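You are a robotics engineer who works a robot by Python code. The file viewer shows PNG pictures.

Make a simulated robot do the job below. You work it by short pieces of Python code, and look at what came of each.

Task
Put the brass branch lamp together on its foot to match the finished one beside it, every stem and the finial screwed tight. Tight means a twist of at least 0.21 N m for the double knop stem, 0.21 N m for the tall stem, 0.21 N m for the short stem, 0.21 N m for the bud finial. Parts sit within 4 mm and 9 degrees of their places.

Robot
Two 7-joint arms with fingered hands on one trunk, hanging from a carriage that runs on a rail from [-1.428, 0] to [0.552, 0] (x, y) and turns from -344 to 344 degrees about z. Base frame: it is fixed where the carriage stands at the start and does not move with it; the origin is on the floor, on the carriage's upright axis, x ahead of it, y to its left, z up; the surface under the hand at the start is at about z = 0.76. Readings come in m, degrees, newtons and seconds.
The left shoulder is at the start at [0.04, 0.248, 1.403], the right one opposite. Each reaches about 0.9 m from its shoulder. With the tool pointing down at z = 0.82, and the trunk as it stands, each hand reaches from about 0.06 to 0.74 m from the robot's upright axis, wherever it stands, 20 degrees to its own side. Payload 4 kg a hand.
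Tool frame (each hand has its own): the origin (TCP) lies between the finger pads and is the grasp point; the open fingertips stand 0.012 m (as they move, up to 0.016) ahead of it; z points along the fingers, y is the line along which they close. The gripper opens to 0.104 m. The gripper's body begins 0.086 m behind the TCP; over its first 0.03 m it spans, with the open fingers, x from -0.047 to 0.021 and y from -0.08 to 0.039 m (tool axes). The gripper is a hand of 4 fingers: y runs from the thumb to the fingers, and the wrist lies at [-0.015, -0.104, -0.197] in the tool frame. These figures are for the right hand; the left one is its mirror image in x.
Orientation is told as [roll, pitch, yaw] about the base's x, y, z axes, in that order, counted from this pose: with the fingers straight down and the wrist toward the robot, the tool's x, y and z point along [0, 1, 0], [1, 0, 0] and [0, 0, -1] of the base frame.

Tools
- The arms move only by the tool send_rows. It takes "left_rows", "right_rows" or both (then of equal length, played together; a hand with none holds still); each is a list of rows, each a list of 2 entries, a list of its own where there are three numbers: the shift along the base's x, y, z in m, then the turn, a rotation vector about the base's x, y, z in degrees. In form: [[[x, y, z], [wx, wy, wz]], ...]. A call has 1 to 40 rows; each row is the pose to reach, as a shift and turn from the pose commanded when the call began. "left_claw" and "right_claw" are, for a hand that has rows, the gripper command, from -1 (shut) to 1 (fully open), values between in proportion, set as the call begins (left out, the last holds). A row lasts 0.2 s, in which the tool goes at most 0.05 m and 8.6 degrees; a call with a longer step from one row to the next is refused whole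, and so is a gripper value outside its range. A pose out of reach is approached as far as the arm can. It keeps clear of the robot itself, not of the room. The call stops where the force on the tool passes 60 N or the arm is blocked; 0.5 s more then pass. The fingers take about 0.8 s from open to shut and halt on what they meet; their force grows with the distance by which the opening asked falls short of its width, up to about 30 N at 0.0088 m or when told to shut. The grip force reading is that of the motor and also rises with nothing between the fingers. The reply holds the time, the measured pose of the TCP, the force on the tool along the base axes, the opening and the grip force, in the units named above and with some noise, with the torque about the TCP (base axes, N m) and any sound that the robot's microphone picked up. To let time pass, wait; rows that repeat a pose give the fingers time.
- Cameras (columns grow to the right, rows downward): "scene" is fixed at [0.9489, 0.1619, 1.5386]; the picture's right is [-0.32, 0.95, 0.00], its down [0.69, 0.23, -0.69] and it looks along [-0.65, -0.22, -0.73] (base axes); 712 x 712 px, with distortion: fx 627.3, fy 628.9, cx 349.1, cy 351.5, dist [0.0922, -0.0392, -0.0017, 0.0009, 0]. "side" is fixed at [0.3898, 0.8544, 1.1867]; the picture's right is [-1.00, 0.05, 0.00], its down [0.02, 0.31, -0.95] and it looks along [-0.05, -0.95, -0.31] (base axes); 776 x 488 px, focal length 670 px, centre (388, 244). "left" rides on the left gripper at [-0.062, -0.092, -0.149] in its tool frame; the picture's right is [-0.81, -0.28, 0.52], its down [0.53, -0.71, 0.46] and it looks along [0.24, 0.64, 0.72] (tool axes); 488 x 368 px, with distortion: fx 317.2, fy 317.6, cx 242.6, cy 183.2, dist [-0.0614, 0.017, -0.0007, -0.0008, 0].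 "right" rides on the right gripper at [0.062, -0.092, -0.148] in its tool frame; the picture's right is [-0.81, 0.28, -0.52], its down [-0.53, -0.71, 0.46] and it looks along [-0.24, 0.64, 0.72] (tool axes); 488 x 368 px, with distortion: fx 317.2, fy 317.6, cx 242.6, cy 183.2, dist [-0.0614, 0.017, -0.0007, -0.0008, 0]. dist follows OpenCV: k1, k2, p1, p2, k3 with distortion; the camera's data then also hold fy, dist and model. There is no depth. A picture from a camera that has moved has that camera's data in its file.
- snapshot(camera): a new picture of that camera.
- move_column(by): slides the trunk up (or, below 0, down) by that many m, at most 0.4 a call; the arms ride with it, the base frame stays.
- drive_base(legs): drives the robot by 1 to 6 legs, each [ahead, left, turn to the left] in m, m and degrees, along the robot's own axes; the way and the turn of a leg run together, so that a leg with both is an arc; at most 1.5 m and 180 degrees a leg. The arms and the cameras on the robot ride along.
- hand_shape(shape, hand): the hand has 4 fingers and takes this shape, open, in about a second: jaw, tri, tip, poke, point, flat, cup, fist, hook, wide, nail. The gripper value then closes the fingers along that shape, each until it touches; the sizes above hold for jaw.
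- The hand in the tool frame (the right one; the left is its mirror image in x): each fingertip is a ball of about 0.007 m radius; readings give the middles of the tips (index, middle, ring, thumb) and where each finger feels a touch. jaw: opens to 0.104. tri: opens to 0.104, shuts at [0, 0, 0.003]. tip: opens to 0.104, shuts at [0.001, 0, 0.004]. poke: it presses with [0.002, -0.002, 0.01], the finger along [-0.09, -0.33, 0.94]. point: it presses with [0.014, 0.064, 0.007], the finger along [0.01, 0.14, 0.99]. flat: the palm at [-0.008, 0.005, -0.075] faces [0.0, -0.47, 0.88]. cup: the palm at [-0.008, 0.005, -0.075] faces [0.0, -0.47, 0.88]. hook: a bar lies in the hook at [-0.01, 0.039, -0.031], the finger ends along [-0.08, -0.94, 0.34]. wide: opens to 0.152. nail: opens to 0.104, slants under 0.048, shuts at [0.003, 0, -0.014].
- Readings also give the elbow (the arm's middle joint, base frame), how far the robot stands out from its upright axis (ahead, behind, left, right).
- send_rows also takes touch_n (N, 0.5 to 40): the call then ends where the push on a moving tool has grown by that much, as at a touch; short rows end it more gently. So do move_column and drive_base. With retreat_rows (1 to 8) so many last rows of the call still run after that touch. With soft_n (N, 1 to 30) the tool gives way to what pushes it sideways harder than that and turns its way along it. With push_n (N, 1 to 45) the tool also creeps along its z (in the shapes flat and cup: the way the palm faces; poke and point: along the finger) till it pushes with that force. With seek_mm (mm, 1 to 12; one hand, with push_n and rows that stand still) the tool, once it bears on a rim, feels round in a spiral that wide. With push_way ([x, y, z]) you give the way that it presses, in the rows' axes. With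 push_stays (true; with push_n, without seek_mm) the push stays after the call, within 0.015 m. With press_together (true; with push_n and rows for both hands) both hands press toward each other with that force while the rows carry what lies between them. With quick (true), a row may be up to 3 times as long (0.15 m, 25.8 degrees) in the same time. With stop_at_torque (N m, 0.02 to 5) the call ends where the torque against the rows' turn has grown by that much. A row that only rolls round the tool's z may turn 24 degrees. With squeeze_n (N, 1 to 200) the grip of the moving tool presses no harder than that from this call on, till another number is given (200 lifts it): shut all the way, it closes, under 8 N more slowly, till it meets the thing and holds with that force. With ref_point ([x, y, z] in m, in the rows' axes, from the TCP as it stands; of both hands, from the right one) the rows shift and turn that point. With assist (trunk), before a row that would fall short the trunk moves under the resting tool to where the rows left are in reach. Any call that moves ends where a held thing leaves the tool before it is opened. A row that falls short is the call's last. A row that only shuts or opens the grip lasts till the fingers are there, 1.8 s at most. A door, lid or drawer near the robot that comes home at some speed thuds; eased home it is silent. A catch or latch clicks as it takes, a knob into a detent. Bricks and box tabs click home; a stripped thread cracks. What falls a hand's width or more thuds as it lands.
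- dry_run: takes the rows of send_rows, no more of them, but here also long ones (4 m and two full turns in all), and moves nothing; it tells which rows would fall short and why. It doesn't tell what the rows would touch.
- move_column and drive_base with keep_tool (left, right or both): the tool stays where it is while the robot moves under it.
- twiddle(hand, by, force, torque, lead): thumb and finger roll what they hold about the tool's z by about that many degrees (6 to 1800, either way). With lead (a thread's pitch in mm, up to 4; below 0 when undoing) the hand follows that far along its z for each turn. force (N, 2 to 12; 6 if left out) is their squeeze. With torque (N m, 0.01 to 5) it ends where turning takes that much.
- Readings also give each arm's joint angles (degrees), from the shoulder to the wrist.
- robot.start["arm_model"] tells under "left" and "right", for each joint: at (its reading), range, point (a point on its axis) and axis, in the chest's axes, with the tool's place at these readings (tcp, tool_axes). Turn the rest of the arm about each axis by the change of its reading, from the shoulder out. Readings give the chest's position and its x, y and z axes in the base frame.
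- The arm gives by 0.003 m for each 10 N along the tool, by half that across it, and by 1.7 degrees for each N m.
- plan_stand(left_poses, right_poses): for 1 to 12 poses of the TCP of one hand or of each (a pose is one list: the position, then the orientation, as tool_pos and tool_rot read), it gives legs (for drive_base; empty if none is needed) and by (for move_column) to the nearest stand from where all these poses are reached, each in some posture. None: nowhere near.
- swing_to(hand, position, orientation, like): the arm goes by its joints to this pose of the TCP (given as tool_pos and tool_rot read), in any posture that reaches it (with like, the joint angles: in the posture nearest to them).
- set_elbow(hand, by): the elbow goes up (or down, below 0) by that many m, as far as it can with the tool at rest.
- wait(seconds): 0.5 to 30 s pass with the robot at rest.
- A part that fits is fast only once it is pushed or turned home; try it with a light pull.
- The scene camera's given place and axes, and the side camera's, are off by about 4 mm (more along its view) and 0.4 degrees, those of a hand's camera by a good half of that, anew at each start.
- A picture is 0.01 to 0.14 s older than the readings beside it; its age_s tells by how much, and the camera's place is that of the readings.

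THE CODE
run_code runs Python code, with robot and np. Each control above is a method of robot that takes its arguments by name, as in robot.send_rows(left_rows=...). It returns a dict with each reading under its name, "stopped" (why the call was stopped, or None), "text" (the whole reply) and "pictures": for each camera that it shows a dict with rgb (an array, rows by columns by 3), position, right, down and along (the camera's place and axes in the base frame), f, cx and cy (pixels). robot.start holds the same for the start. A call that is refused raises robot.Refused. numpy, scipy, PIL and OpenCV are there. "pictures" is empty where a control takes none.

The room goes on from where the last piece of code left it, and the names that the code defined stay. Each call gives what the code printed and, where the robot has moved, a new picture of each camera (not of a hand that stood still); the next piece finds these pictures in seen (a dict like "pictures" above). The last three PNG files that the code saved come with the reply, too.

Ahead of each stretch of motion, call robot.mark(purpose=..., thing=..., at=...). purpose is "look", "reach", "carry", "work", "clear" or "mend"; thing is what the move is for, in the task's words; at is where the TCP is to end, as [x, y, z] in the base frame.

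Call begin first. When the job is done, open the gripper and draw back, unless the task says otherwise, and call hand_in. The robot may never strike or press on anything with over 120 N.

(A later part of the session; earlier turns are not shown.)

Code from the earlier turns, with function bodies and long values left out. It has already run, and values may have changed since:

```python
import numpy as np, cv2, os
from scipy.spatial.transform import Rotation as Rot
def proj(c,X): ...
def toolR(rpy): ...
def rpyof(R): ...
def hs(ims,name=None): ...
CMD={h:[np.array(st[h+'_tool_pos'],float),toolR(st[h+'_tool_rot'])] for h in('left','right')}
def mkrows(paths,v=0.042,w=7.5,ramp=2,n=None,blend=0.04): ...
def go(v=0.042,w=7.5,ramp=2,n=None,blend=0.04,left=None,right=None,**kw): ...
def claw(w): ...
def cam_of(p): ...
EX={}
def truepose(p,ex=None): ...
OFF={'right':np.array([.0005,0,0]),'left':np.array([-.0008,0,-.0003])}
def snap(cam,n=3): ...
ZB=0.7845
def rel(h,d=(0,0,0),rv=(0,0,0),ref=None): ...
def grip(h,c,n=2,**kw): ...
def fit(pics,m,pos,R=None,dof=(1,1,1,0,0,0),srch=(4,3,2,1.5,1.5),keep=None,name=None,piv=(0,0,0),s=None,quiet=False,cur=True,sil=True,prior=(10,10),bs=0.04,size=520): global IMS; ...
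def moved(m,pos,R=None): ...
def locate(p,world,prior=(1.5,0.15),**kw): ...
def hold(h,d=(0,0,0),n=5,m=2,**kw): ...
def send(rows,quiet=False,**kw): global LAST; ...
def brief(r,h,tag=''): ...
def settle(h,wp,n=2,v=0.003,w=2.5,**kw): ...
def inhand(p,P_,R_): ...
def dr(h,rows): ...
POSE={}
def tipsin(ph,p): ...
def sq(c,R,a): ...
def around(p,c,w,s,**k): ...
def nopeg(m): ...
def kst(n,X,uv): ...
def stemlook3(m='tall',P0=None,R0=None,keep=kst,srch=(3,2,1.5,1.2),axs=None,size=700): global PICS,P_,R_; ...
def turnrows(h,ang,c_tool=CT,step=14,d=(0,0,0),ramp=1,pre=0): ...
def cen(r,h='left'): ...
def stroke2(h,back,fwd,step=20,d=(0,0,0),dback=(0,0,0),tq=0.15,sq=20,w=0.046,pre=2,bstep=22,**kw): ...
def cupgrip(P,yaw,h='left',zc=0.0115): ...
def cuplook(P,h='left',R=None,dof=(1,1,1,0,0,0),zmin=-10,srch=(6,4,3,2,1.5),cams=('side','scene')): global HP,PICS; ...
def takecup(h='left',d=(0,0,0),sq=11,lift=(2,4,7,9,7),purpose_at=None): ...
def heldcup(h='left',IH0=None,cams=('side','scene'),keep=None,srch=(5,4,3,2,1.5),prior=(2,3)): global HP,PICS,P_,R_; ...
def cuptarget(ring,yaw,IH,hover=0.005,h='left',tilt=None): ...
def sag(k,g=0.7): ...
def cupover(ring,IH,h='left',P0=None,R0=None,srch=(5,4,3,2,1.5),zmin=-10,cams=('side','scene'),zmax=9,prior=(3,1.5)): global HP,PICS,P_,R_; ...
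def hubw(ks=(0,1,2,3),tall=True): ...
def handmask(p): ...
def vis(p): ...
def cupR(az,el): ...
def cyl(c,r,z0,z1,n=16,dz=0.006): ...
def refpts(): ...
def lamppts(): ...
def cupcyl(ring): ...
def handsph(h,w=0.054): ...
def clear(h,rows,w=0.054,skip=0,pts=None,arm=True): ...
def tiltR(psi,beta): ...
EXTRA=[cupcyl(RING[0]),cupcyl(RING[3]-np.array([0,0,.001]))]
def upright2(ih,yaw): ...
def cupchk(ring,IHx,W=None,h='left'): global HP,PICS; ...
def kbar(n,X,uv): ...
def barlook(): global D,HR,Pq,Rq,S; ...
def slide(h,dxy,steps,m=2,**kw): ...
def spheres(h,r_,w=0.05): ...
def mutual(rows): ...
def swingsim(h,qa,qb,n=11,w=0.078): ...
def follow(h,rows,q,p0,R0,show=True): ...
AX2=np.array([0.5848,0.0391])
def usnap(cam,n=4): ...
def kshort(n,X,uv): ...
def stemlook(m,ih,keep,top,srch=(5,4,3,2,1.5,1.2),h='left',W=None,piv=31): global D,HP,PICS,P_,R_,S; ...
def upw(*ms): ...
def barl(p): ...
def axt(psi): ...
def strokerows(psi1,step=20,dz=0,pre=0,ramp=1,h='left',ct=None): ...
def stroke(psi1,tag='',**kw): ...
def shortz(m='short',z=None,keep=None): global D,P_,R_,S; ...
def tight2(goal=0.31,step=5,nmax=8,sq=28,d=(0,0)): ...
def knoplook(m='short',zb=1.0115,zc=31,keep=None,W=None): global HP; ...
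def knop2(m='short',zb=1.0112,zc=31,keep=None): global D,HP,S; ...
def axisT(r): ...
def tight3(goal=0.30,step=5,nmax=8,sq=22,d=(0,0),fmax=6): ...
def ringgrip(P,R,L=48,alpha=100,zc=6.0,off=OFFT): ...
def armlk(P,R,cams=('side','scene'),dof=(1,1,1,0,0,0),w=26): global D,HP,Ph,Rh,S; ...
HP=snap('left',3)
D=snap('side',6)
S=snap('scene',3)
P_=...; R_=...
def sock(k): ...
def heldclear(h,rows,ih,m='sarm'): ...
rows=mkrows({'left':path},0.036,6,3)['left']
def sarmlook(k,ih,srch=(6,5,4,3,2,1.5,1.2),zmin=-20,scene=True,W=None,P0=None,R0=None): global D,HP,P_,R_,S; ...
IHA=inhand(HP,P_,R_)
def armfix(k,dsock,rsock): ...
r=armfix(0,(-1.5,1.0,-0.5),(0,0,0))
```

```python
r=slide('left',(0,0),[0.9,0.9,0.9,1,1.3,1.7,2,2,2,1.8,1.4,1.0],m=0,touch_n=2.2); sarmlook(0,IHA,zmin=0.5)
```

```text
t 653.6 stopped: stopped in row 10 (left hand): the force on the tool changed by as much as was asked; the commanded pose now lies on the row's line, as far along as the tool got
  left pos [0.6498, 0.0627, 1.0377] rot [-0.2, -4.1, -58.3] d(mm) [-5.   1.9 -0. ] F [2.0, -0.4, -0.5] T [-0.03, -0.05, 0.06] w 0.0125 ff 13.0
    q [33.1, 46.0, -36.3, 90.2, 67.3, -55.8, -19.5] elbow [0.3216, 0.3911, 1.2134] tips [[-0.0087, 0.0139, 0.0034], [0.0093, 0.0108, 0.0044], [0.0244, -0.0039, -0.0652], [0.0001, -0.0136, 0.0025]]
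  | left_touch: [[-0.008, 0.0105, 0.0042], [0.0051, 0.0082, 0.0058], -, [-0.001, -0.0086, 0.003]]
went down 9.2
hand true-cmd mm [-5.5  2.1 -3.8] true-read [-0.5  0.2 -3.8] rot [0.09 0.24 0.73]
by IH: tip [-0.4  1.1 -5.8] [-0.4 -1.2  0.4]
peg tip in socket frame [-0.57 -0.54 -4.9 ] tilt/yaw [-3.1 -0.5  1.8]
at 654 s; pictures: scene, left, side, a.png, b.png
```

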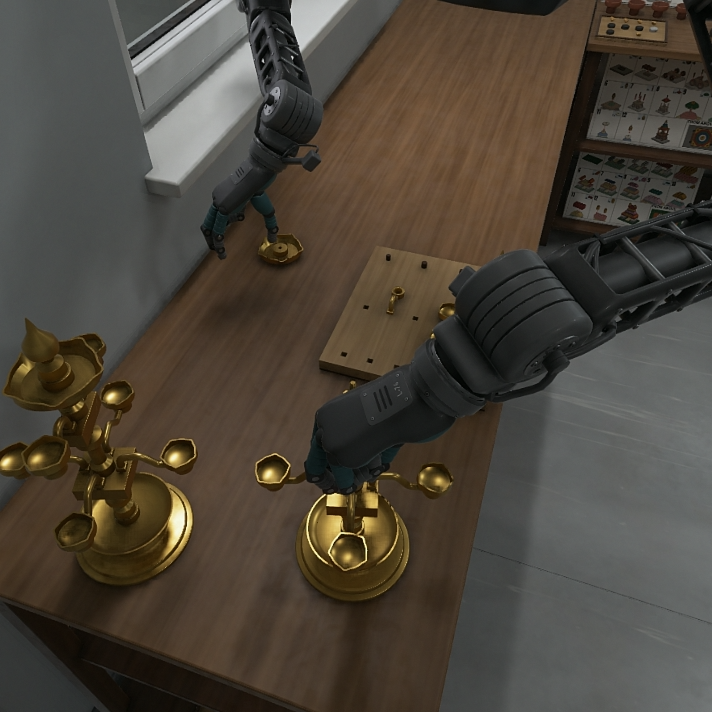

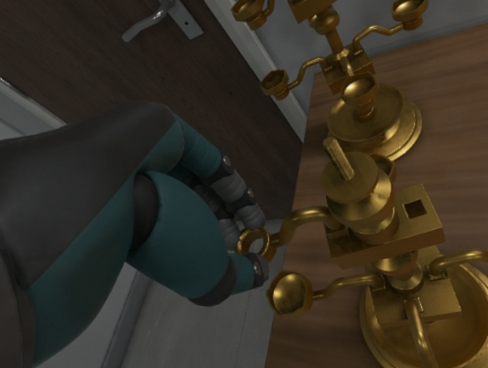

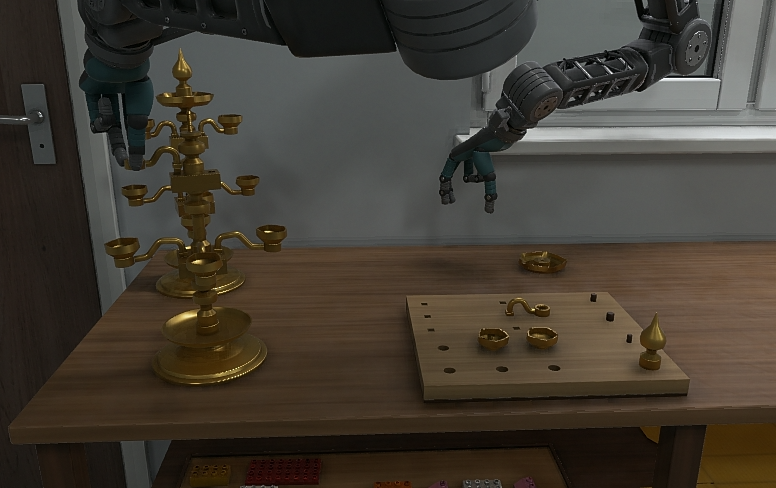

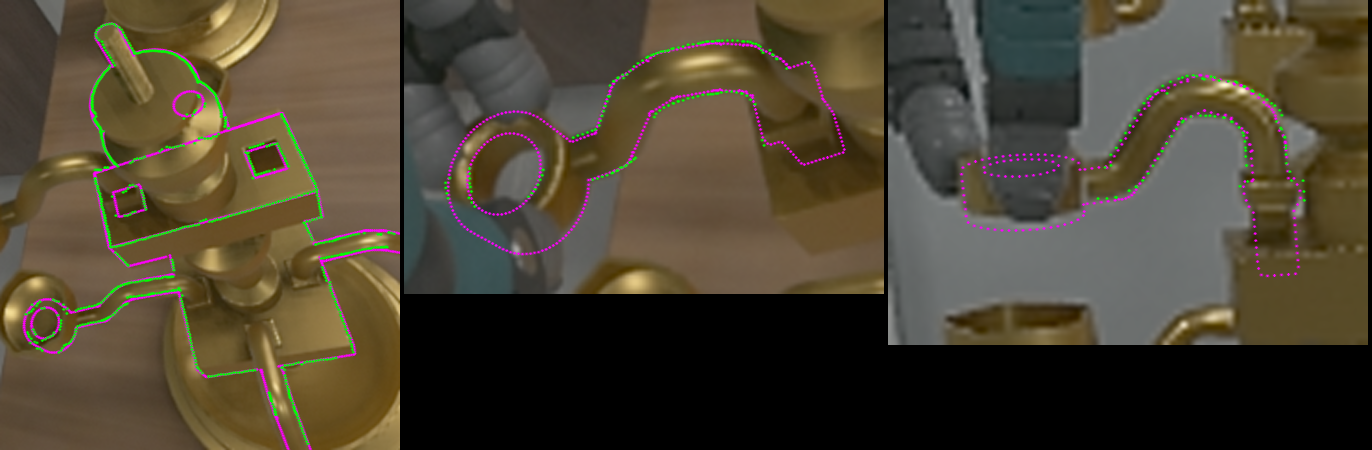

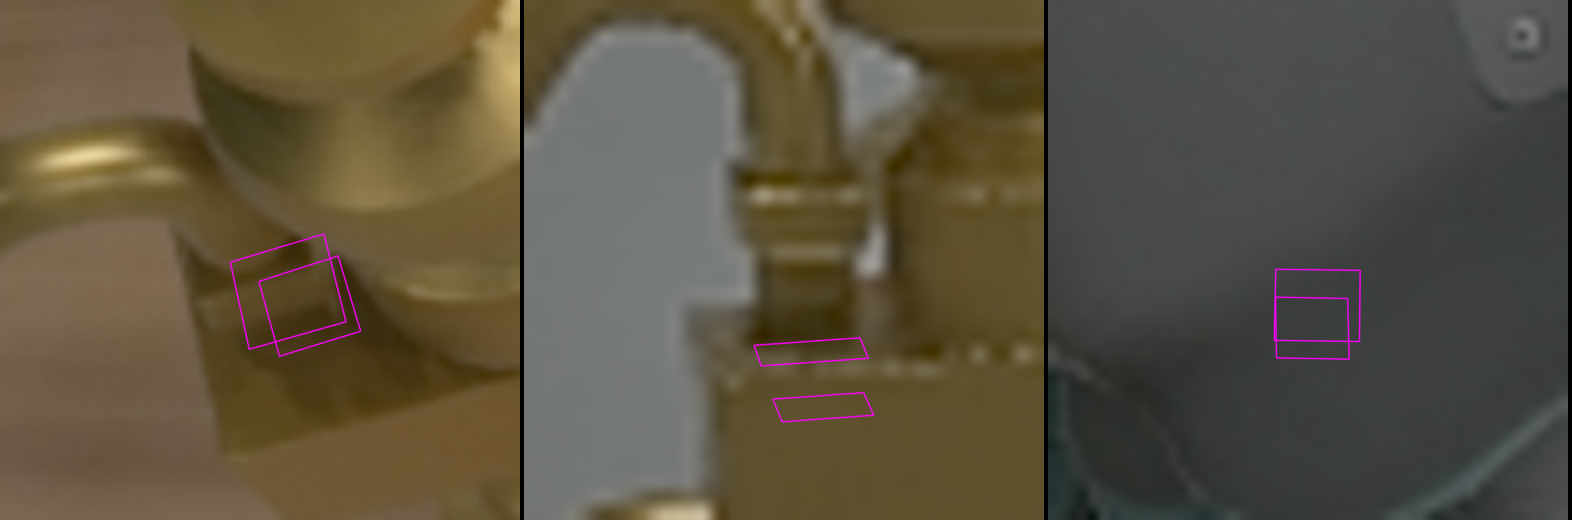

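```python
r=slide('left',(0.8,-0.2),[1.2,1.4,1.5,1.5,1.4,1.2,1.0,0.8],m=1,touch_n=3); sarmlook(0,IHA,zmin=0.5)
```

```text
t 655.8 stopped: None
  left pos [0.652, 0.0633, 1.0278] rot [-0.3, -4.1, -58.3] d(mm) [-3.6  2.7  0.1] F [0.5, -0.3, -0.3] T [-0.01, 0.0, 0.02] w 0.0126 ff 12.9
    q [32.8, 45.4, -36.5, 89.0, 67.2, -55.0, -20.5] elbow [0.3241, 0.3864, 1.2123] tips [[-0.0087, 0.0139, 0.0034], [0.0093, 0.0108, 0.0044], [0.0244, -0.0039, -0.0652], [0.0006, -0.0142, 0.003]]
  | left_touch: [[-0.0081, 0.0101, 0.0033], [0.0064, 0.0079, 0.004], -, [-0.0005, -0.009, 0.003]]
went down 10.0
hand true-cmd mm [-5.1  2.3 -2.9] true-read [-1.5 -0.5 -3. ] rot [0.09 0.18 0.8 ]
by IH: tip [  0.7   0.6 -14.9] [-0.4 -1.2  0.5]
peg tip in socket frame [  0.31  -0.53 -12.68] tilt/yaw [-2.4  1.2  1.5]
at 656 s; pictures: scene, left, side, a.png, b.png
```

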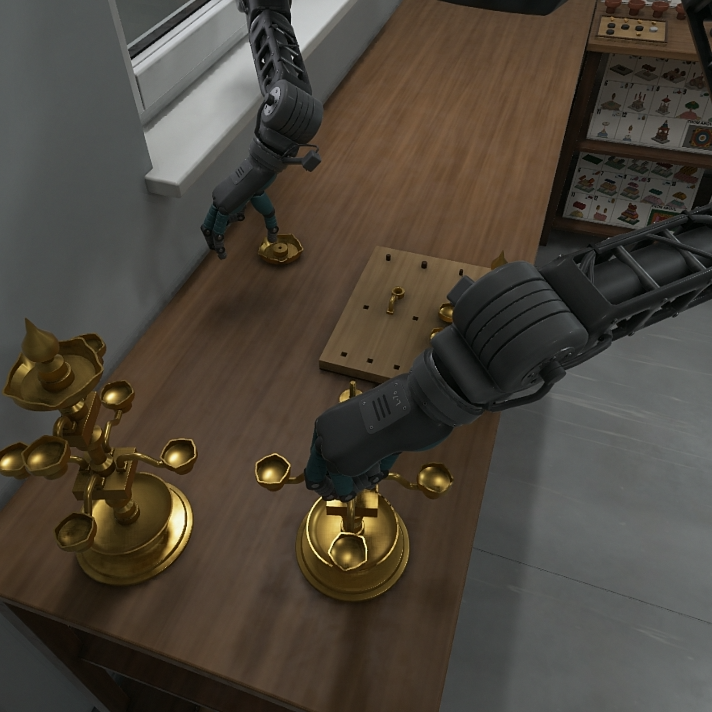

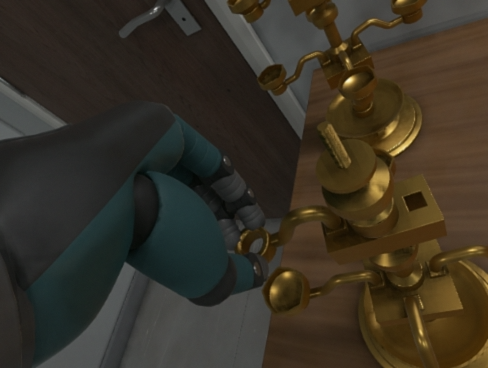

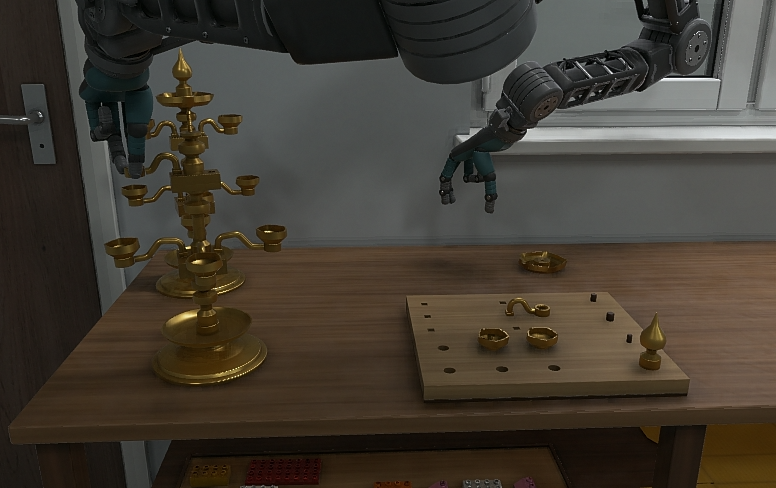

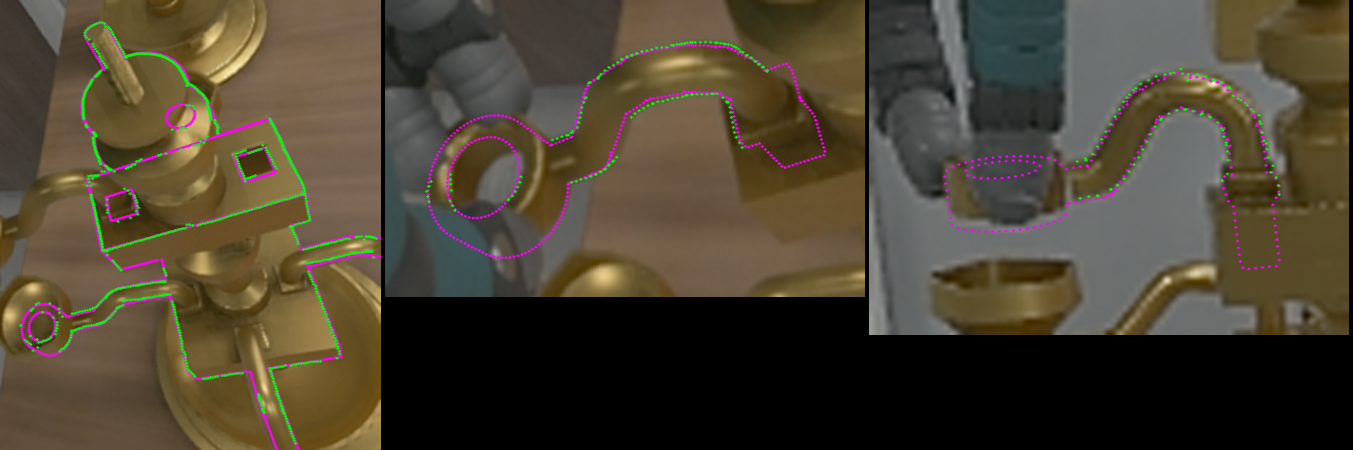

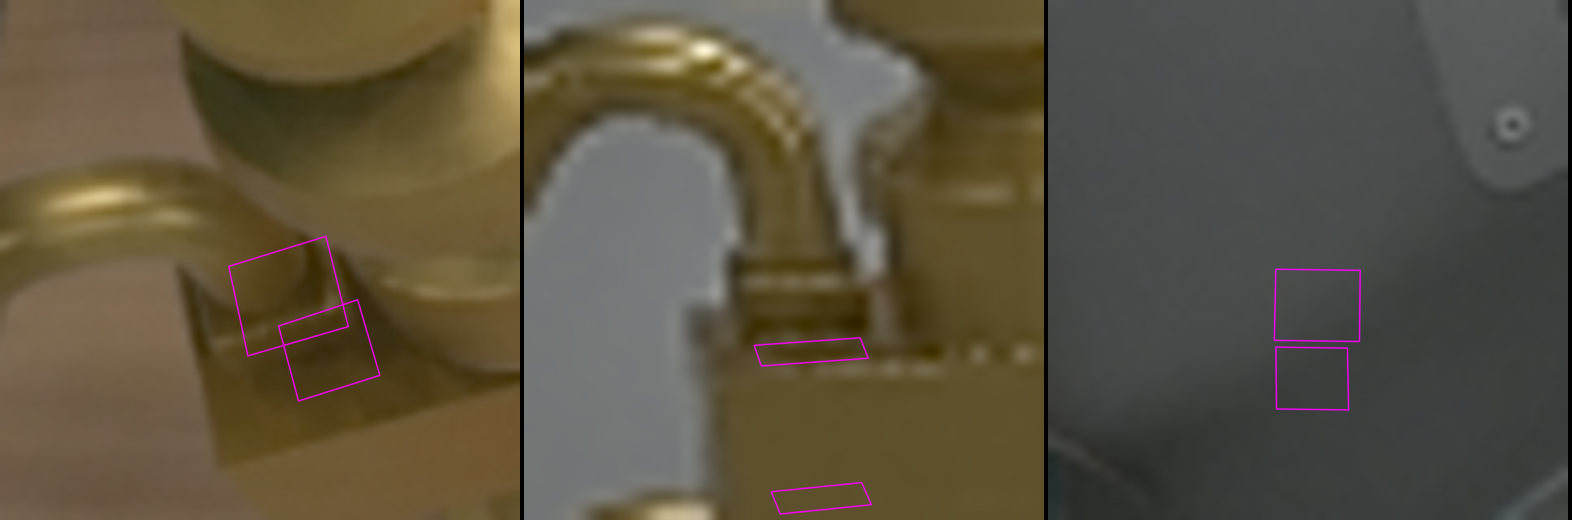

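```python
s0,Rs0=sock(0); ARMU={0:(s0+[0,0,0.0008],Rs0@Rot.from_euler('y',2,degrees=True).as_matrix())}
S=snap('scene',8); D=snap('side',8)
PB_,RB_=fit([S,D],'sarm',*POSE['B'],dof=(1,1,1,1,1,1),piv=(24,0,5),srch=(4,3,2,1.5,1.2),size=500,prior=(2,3),keep=lambda n,X,uv:X[:,2]>0.3,name='a.png'); print(POSE['B'][0],Rot.from_matrix(POSE['B'][1]).as_euler('xyz',degrees=True),'ring',PB_+RB_@[.048,0,.005])
yawB=np.degrees(np.arctan2(RB_[1,0],RB_[0,0])); rcB=PB_+RB_@[.048,0,.005]
OFFB=np.array([-0.006,0.002,-0.003])
RgB=toolR((0,0,yawB+180-113)); pgB=np.r_[rcB[:2],ZB+0.0121]-RgB@[0.0005,-0.001,0]-OFFB; print(pgB,rpyof(RgB))
p0=CMD['left'][0].copy()
path=[(p0+[0.002,0,0.04],None,0.02),(np.array([0.645,0.06,1.122]),(0,0,-62),0.04),(np.array([0.52,0.03,1.118]),(0,0,-74),0.06),(np.array([0.30,-0.02,0.93]),(0,0,-98),0.08),(pgB+[0.02,0,0.07],RgB,0.04),(pgB+[0,0,0.028],RgB)]
rows=mkrows({'left':path},0.044,7.5,2)['left']; print((p0+rows[:,:3]).round(3))
t=dr('left',rows); o=clear('left',rows,w=0.036)
mutual({'left':rows,'right':np.zeros_like(rows)})
```

```text
fit pos [ 0.169  -0.0301  0.7836] rpy [   0.1   -0.7 -179.7] n [67, 107] bias [0.01 0.03] med 0.26 sd [0.2  0.3  0.22 1.31 0.61 0.62]
[ 0.1691 -0.0301  0.7842] [   0.        0.     -179.7564] ring [ 0.1211 -0.0303  0.7892]
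[ 0.1263 -0.0331  0.7996] [   0.        0.     -112.7072]
[[ 0.656  0.061  1.042]
 [ 0.656  0.061  1.069]
 [ 0.644  0.059  1.109]
 [ 0.606  0.051  1.121]
 [ 0.566  0.041  1.119]
 [ 0.526  0.032  1.11 ]
 [ 0.49   0.023  1.091]
 [ 0.458  0.016  1.065]
 [ 0.427  0.009  1.038]
 [ 0.395  0.002  1.012]
 [ 0.364 -0.005  0.985]
 [ 0.332 -0.012  0.959]
 [ 0.297 -0.018  0.936]
 [ 0.261 -0.023  0.916]
 [ 0.223 -0.027  0.9  ]
 [ 0.184 -0.03   0.884]
 [ 0.149 -0.032  0.862]
 [ 0.132 -0.033  0.84 ]
 [ 0.126 -0.033  0.828]]
19 every row is in reach
lamp [ 32  44  48  24  20  46  74  96 101 101 117 141 163 188 209 235 259 268 270] 
  by [19 19  0  0  8  8  8 18  8  8  8 17 16 35 35 35 35 40 40] 
 ref 191.0 wall 352.0 q [ -1.  38. -72. 114.  30. -44. -32.]
hands apart [447 456 465 445 404 361 318 278 240 205 173 145 121 101  86  78  84  99 109]
at 656 s; pictures: scene, side, a.png
```

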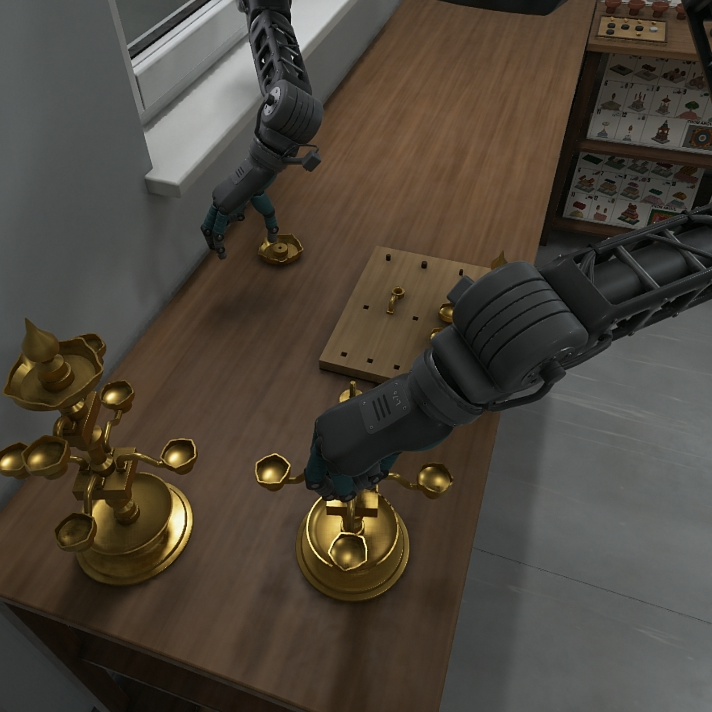

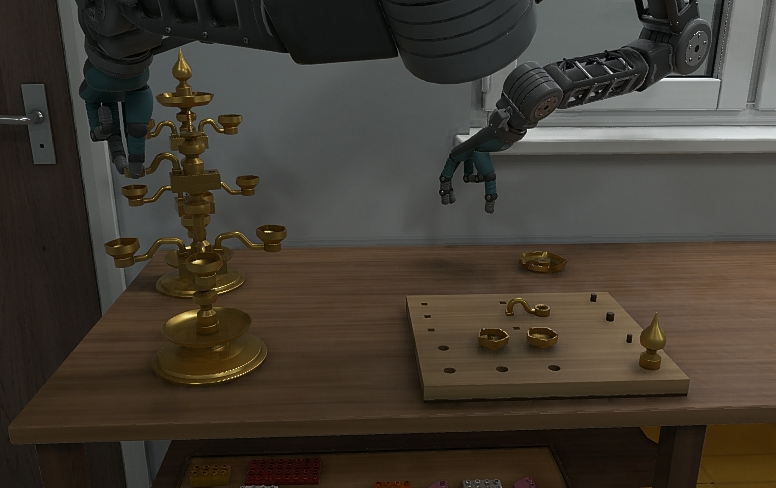

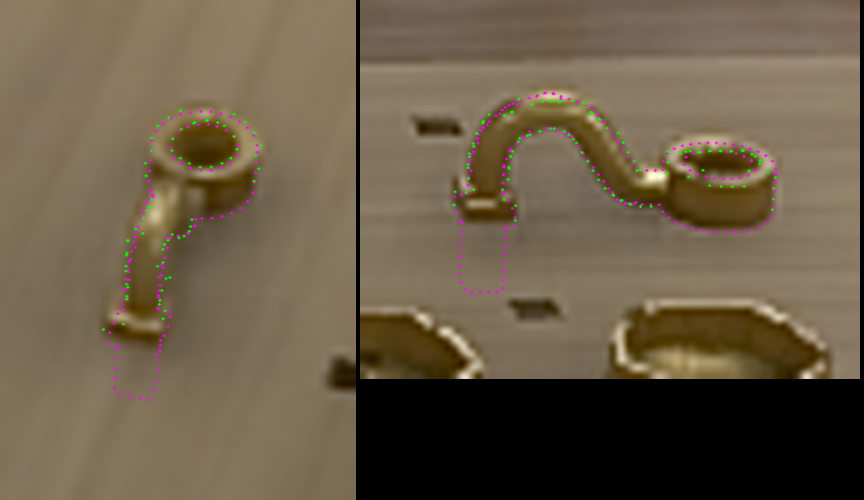

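```python
robot.mark(purpose='clear',thing='short arm in the far socket',at=[0.65,0.06,1.07])
r=send({'left':np.array([[0,0,0,0,0,0],[0,0,0.002,0,0,0.]])},left_claw=claw(0.036),quiet=True); brief(r,'left'); print(r.get('left_touch'))
if r['left_width']>0.03 and not r['stopped'] and r.get('left_touch') is None:
    robot.mark(purpose='reach',thing='short arm in the board',at=list(map(float,pgB)))
    r=go(v=0.044,left=path); OFF['left']=OFFB.copy()
    Su=usnap('scene',6); Du=usnap('side',6)
    Pk,Rk=fit([Su,Du],'sarm',*ARMU[0],dof=(1,1,1,1,1,1),srch=(4,3,2,1.5,1.2),size=500,prior=(0.7,3),keep=lambda n,X,uv:X[:,2]>0.5,name='b.png'); ARMU[0]=(Pk,Rk)
    print('origin',(Rs0.T@(Pk-s0)*1000).round(1),Rot.from_matrix(Rs0.T@Rk).as_euler('xyz',degrees=True).round(1),'ring top',Pk+Rk@[.048,0,.01])
    EXTRA.append(np.vstack(moved('sarm',Pk,Rk)['prims']))
    HP=snap('left',3); D=snap('side',4); S=snap('scene',3)
    Ph,Rh=fit([HP],'sarm',PB_,RB_,dof=(1,1,1,0,0,0),srch=(7,5,4,3,2,1.5),prior=(2,2),size=520,keep=lambda n,X,uv:(X[:,2]>0.3)&((X[:,0]>38)&(uv[:,1]<272)|(uv[:,1]>325)))
    tp,tR=truepose(HP); c=tR.T@(Ph+Rh@[.048,0,.005]-tp)*1000; print('ring in tool',c.round(1),'by fixed cams',(tR.T@(rcB-tp)*1000).round(1))
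    hs(IMS+[around(p,rcB+[0.01,0,.015],30,8.5,lines=tipsin(HP,p)) for p in(D,S)],'a.png')
```

```text
t 657.5 pos [0.6515, 0.0645, 1.0284] yaw -58.3 F [-0.1, 0.7, -0.1] T [0.01, -0.02, 0.0] w 0.0364 ff 0.0  []
None
t 661.7 stopped: None
  left pos [0.1234, -0.0346, 0.8259] rot [0.6, 0.0, -112.4] d(mm) [-2.9 -1.5 -1.7] F [0.3, -0.3, 0.4] T [0.01, 0.01, -0.01] w 0.0363 ff 0.2
    q [-1.1, 38.8, -71.4, 114.7, 29.1, -43.6, -31.5] elbow [0.1716, 0.3953, 1.1296] tips [[-0.0075, 0.0252, 0.0038], [0.0091, 0.0251, 0.0036], [0.0258, -0.006, -0.0557], [-0.0005, -0.0252, 0.003]]
fit pos [0.6044 0.0452 1.0118] rpy [ 0.2  3.9 16.6] n [87, 134] bias [0.13 0.14] med 0.28 sd [0.13 0.22 0.19 0.75 0.38 0.33]
origin [0.8 0.3 1.4] [ 0.2  3.9 -1.2] ring top [0.6509 0.059  1.0185]
fit pos [ 0.1646 -0.0276  0.7818] rpy [   0.1   -0.7 -179.7] n [78] bias [0.03] med 0.27 sd [0.14 0.41 0.68]
ring in tool [-4.9 -1.6 37.2] by fixed cams [ 0.1 -1.  35.4]
at 662 s; pictures: scene, left, side, b.png, a.png
```

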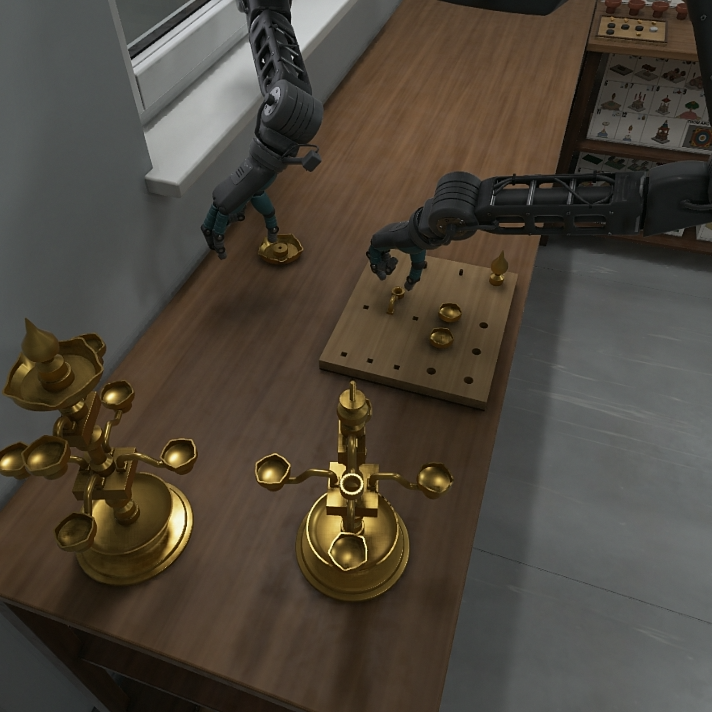

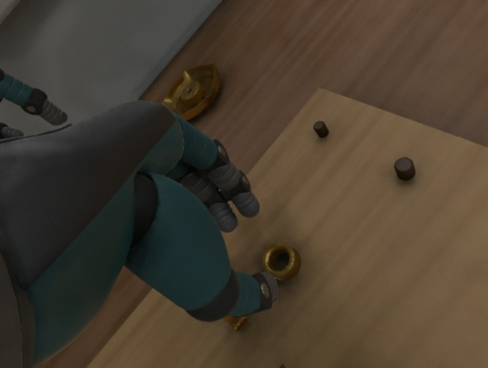

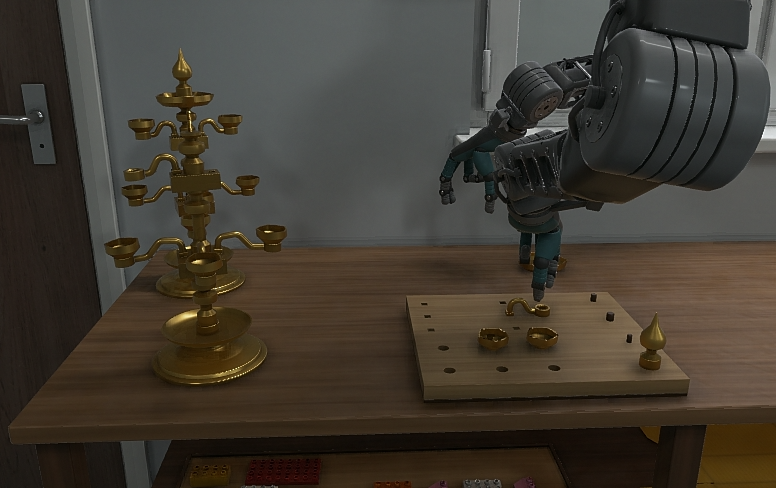

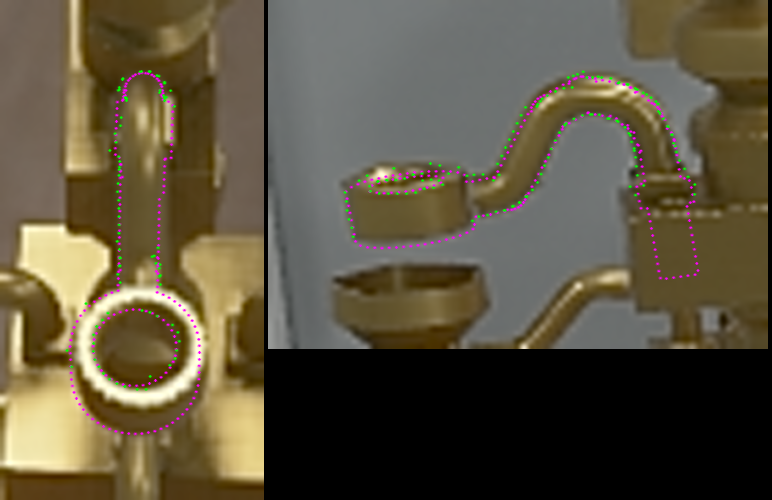

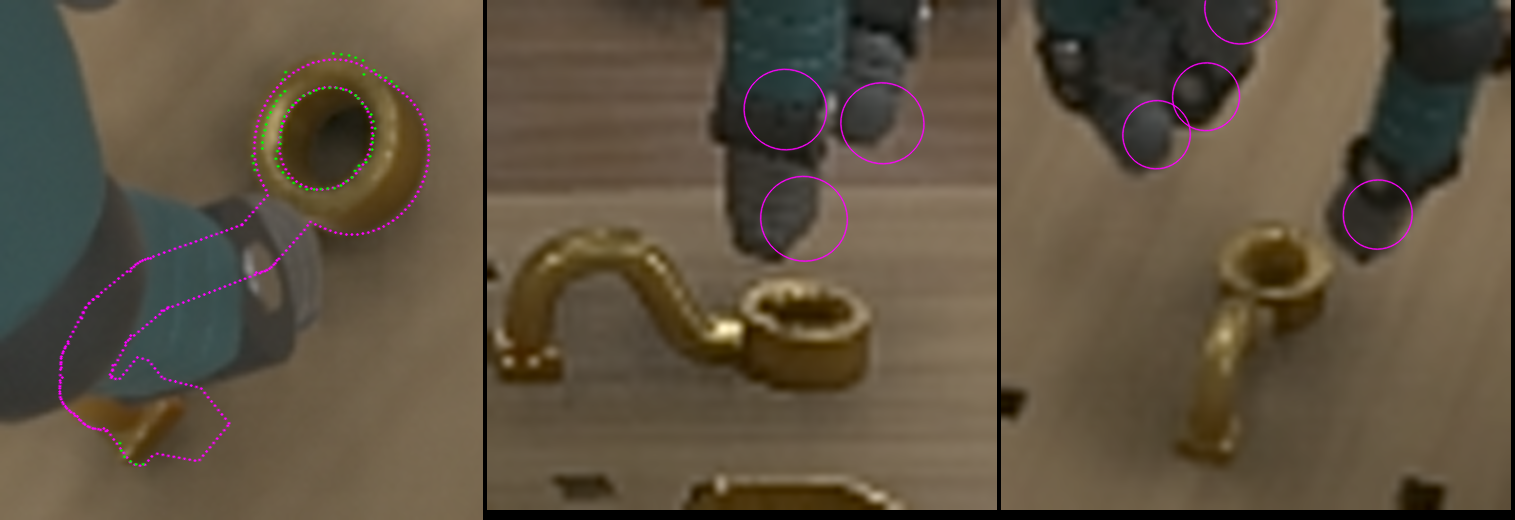

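```python
OFF['left']=OFFB+(rcB-(Ph+Rh@[.048,0,.005]))*[1,1,0.5]; print(OFF['left'])
d=tR@(np.r_[c[:2],36.3]-np.array([0.3,-1,8.6])); d[:2]*=0.85; print(d)
n=6; w_=np.linspace(1,0.2,n); s=np.cumsum(w_)/w_.sum(); rows=np.zeros((n,6)); rows[:,2]=s*d[2]/1000; rows[:,:2]=np.outer(np.minimum(1,s*1.6),d[:2])/1000
r=send({'left':rows},quiet=True); brief(r,'left'); print(r.get('left_touch'))
def blook():
    global HP,D,S,Ph,Rh
    HP=snap('left',3); D=snap('side',4); S=snap('scene',3)
    Ph,Rh=fit([HP],'sarm',PB_,RB_,dof=(1,1,1,0,0,0),srch=(7,5,4,3,2,1.5),prior=(2,2),size=520,keep=lambda n,X,uv:(X[:,2]>0.3)&((X[:,0]>38)&(uv[:,1]<262)&(uv[:,0]>236)|(uv[:,1]>322)))
    tp,tR=truepose(HP); c=tR.T@(Ph+Rh@[.048,0,.005]-tp)*1000; print('ring in tool',c.round(1),'by fixed cams',(tR.T@(rcB-tp)*1000).round(1))
    hs(IMS+[around(p,rcB+[0.005,0,.005],26,10,lines=tipsin(HP,p)) for p in(D,S)],'a.png'); return c,tR
c,tR=blook()
```

```text
[-0.0016 -0.0004 -0.0021]
[ -3.681    2.0393 -27.753 ]
 t 663.2 pos [0.1188, -0.0288, 0.7985] yaw -112.3 F [0.1, 0.5, -0.5] T [-0.01, 0.02, 0.01] w 0.0363 ff 0.1  []
None
fit pos [ 0.1696 -0.0316  0.783 ] rpy [   0.1   -0.7 -179.7] n [74] bias [0.02] med 0.26 sd [0.15 0.39 0.55]
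ring in tool [0.7 0.1 9.1] by fixed cams [-0.4 -1.1  8.5]
at 663 s; pictures: scene, left, side, a.png
```

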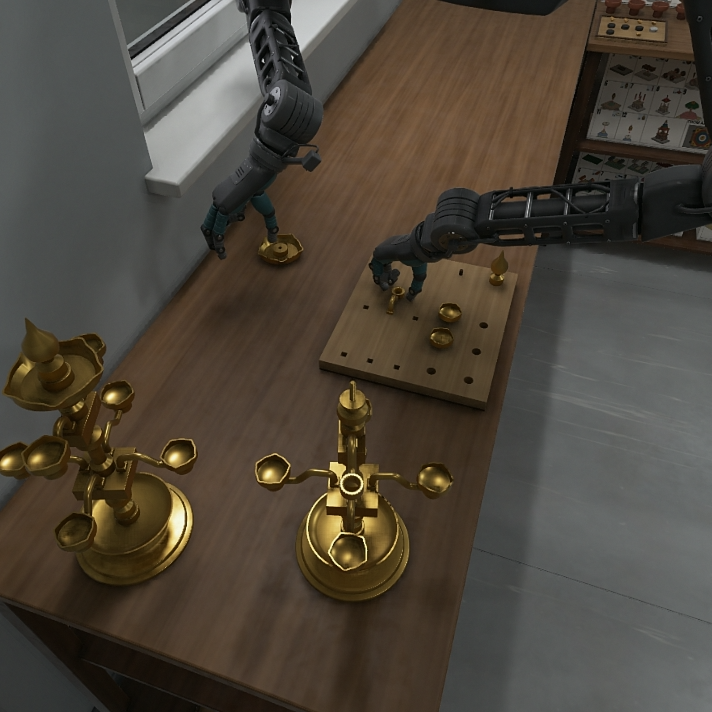

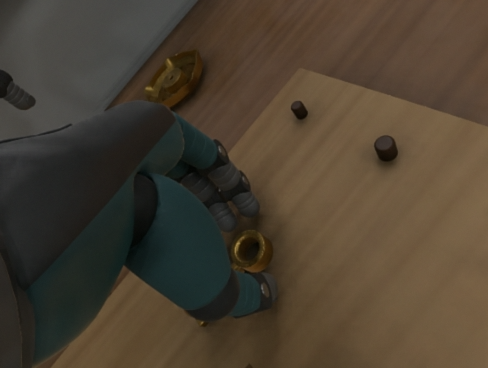

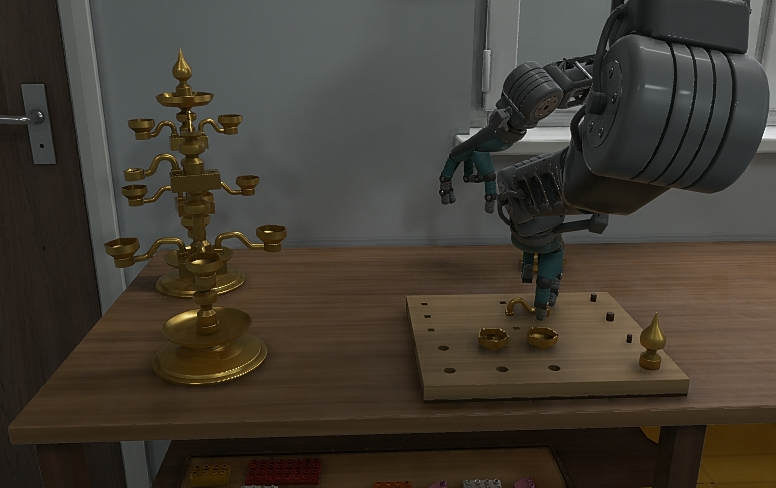

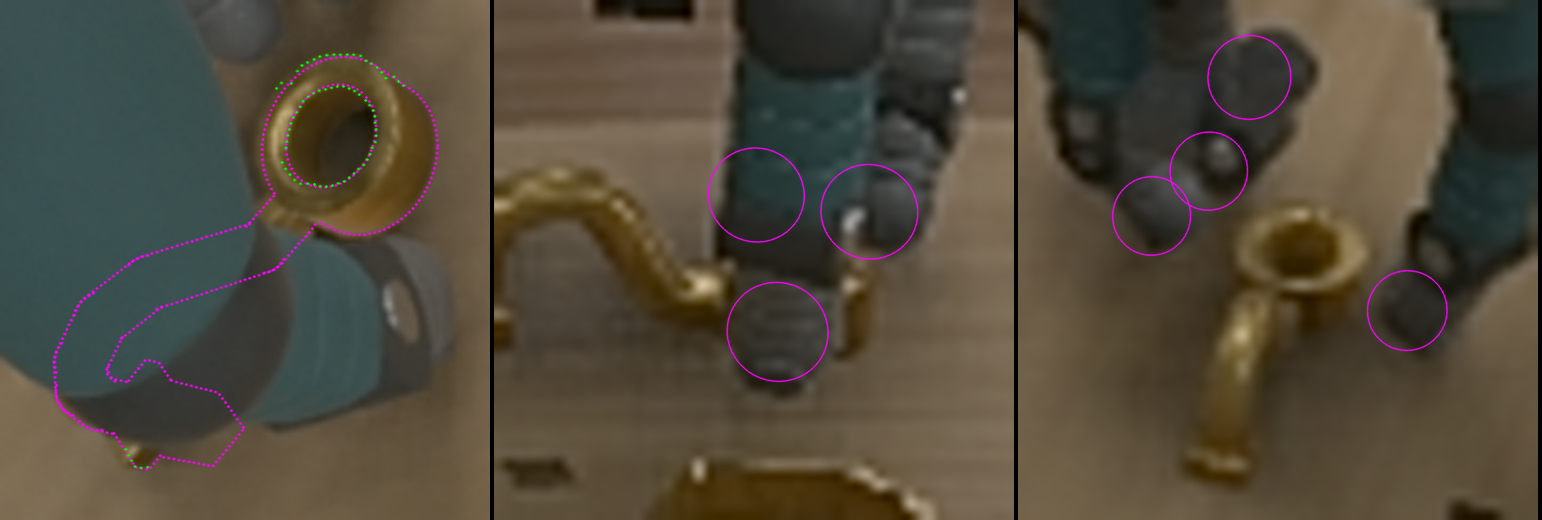

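```python
r=hold('left',(0,0,-2.2),n=0,m=3,quiet=True,touch_n=2.5); brief(r,'left'); print(r.get('left_touch'))
r=grip('left',-1,n=6,squeeze_n=14); print(cen(r))
c,tR=blook()
```

```text
t 664.2 pos [0.1181, -0.028, 0.7951] yaw -112.3 F [-0.7, 0.1, 0.2] T [-0.01, 0.0, -0.01] w 0.0363 ff 0.1  []
None
t 666.2 stopped: None
  left pos [0.1181, -0.0277, 0.7952] rot [0.6, -0.2, -112.3] d(mm) [-4.5  3.3 -2.4] F [-0.6, -0.2, 0.8] T [0.03, 0.02, -0.01] w 0.0123 ff 9.8
    q [-1.4, 37.7, -72.4, 109.4, 29.6, -39.3, -33.4] elbow [0.1671, 0.3915, 1.1289] tips [[-0.0092, 0.0102, 0.0042], [0.008, 0.0129, 0.0042], [0.0254, -0.0074, -0.0621], [-0.001, -0.0161, 0.0035]]
  | left_mean force: [-0.31, 0.03, 0.25]
  | left_touch: [[-0.0055, 0.0062, 0.0038], [0.0071, 0.009, 0.0036], -, [0.0007, -0.0108, 0.0035]]
  | right_mean force: [0.04, -0.05, -0.06]
[[ 2.6 -0.5 10.5]
 [ 1.4 -0.9 15.3]]
fit pos [ 0.1706 -0.0309  0.7837] rpy [   0.1   -0.7 -179.7] n [43] bias [-0.01] med 0.27 sd [0.17 0.56 0.75]
ring in tool [ 1.4 -1.   6.2] by fixed cams [-0.4 -1.1  6.3]
at 666 s; pictures: scene, left, side, a.png
```

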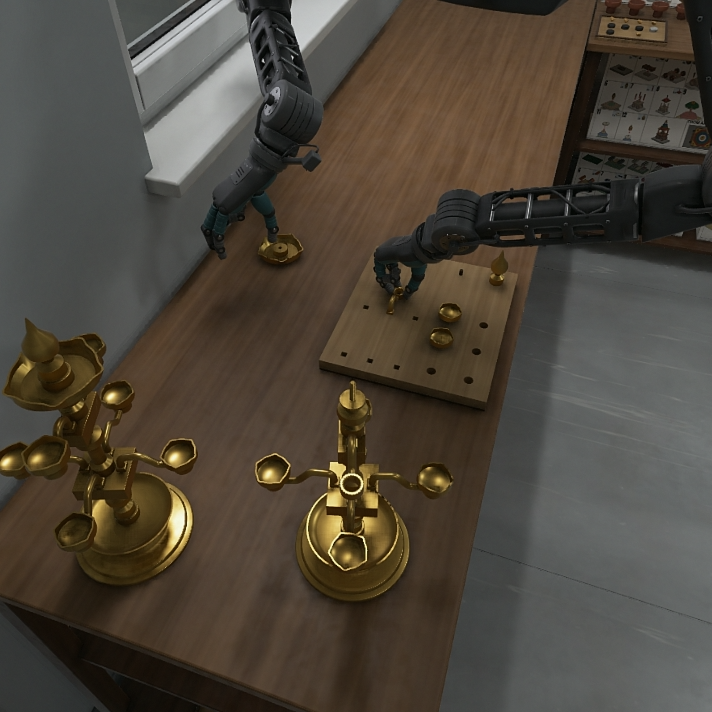

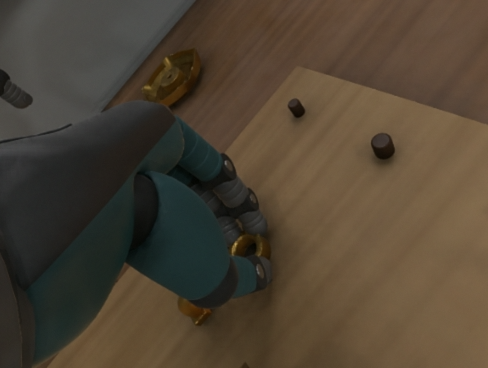

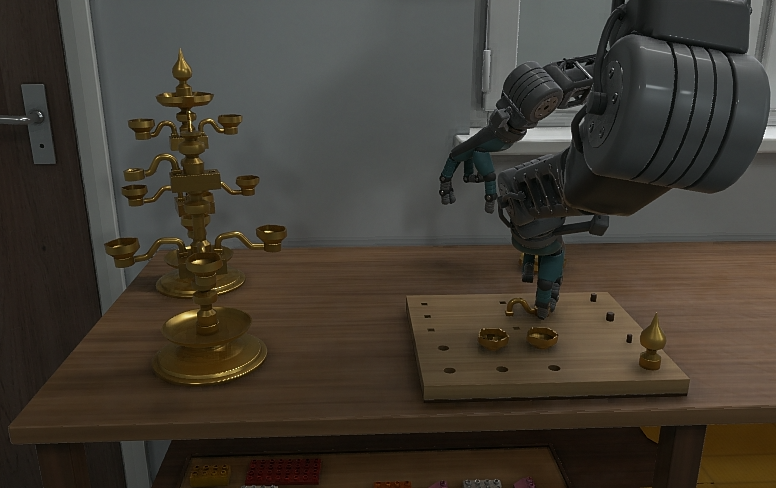

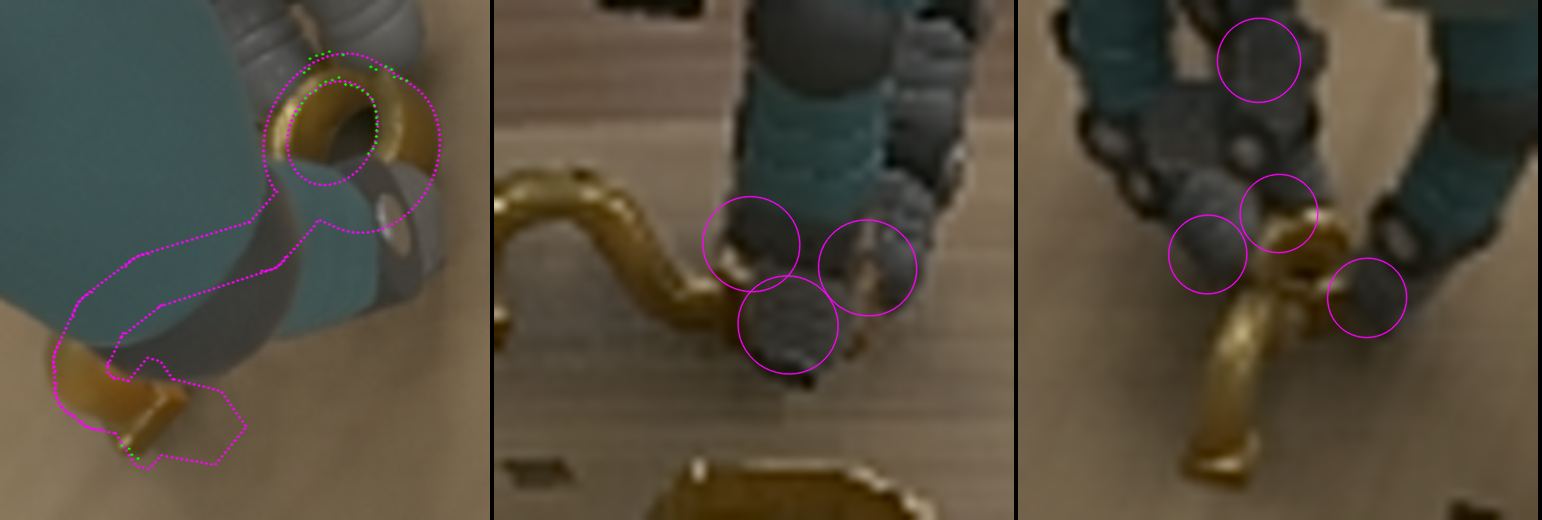

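```python
robot.mark(purpose='carry',thing='short arm into the near socket of the bar hub',at=[0.52,0.018,1.021])
st=[0,1,1.3,1.7,2,2.5,3,3.5,4,4,4]; rows=np.zeros((len(st),6)); rows[:,2]=np.cumsum(st)/1000; z0=CMD['left'][0][2]
r=send({'left':rows},touch_n=3.5); print(cen(r),'up',(CMD['left'][0][2]-z0)*1000)
HP=snap('left',3); D=snap('side',6); S=snap('scene',6); up=CMD['left'][0][2]-z0
P_,R_=fit([D,S],'sarm',PB_+[0,0,up],RB_,dof=(1,1,1,1,1,1),piv=(48,0,5),srch=(7,5,4,3,2,1.5),prior=(2,4),size=480,keep=lambda n,X,uv:X[:,0]<33); A=IMS[:]
hs(A+[around(HP,P_+R_@[.024,0,.005],65,3.7,gain=1.6)],'a.png');
```

```text
t 668.1 stopped: stopped in row 7 (left hand): the force on the tool changed by as much as was asked; the commanded pose now lies on the row's line, as far along as the tool got
  left pos [0.1166, -0.0297, 0.8021] rot [0.5, -0.3, -112.3] d(mm) [-6.   1.3 -1.3] F [-1.9, 0.1, 0.2] T [-0.01, 0.03, 0.01] w 0.012 ff 12.9
    q [-1.3, 38.0, -72.3, 110.4, 29.6, -40.0, -33.1] elbow [0.1687, 0.3904, 1.1273] tips [[-0.0092, 0.0093, 0.0044], [0.0103, 0.0128, 0.004], [0.0244, -0.004, -0.0653], [-0.0012, -0.015, 0.0028]]
  | left_touch: [[-0.0063, 0.0053, 0.0042], [0.0075, 0.0081, 0.0039], -, [0.0015, -0.0105, 0.0032]]
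[[ 2.  -0.4 10.1]
 [ 2.6 -0.3 15.2]] up 5.800000000000027
fit pos [ 0.1697 -0.03    0.7854] rpy [ -0.3  -4.1 179.9] n [89, 53] bias [0.24 0.1 ] med 0.23 sd [0.2  0.75 0.53 1.17 0.86 1.  ]
at 668 s; pictures: scene, left, side, a.png
```

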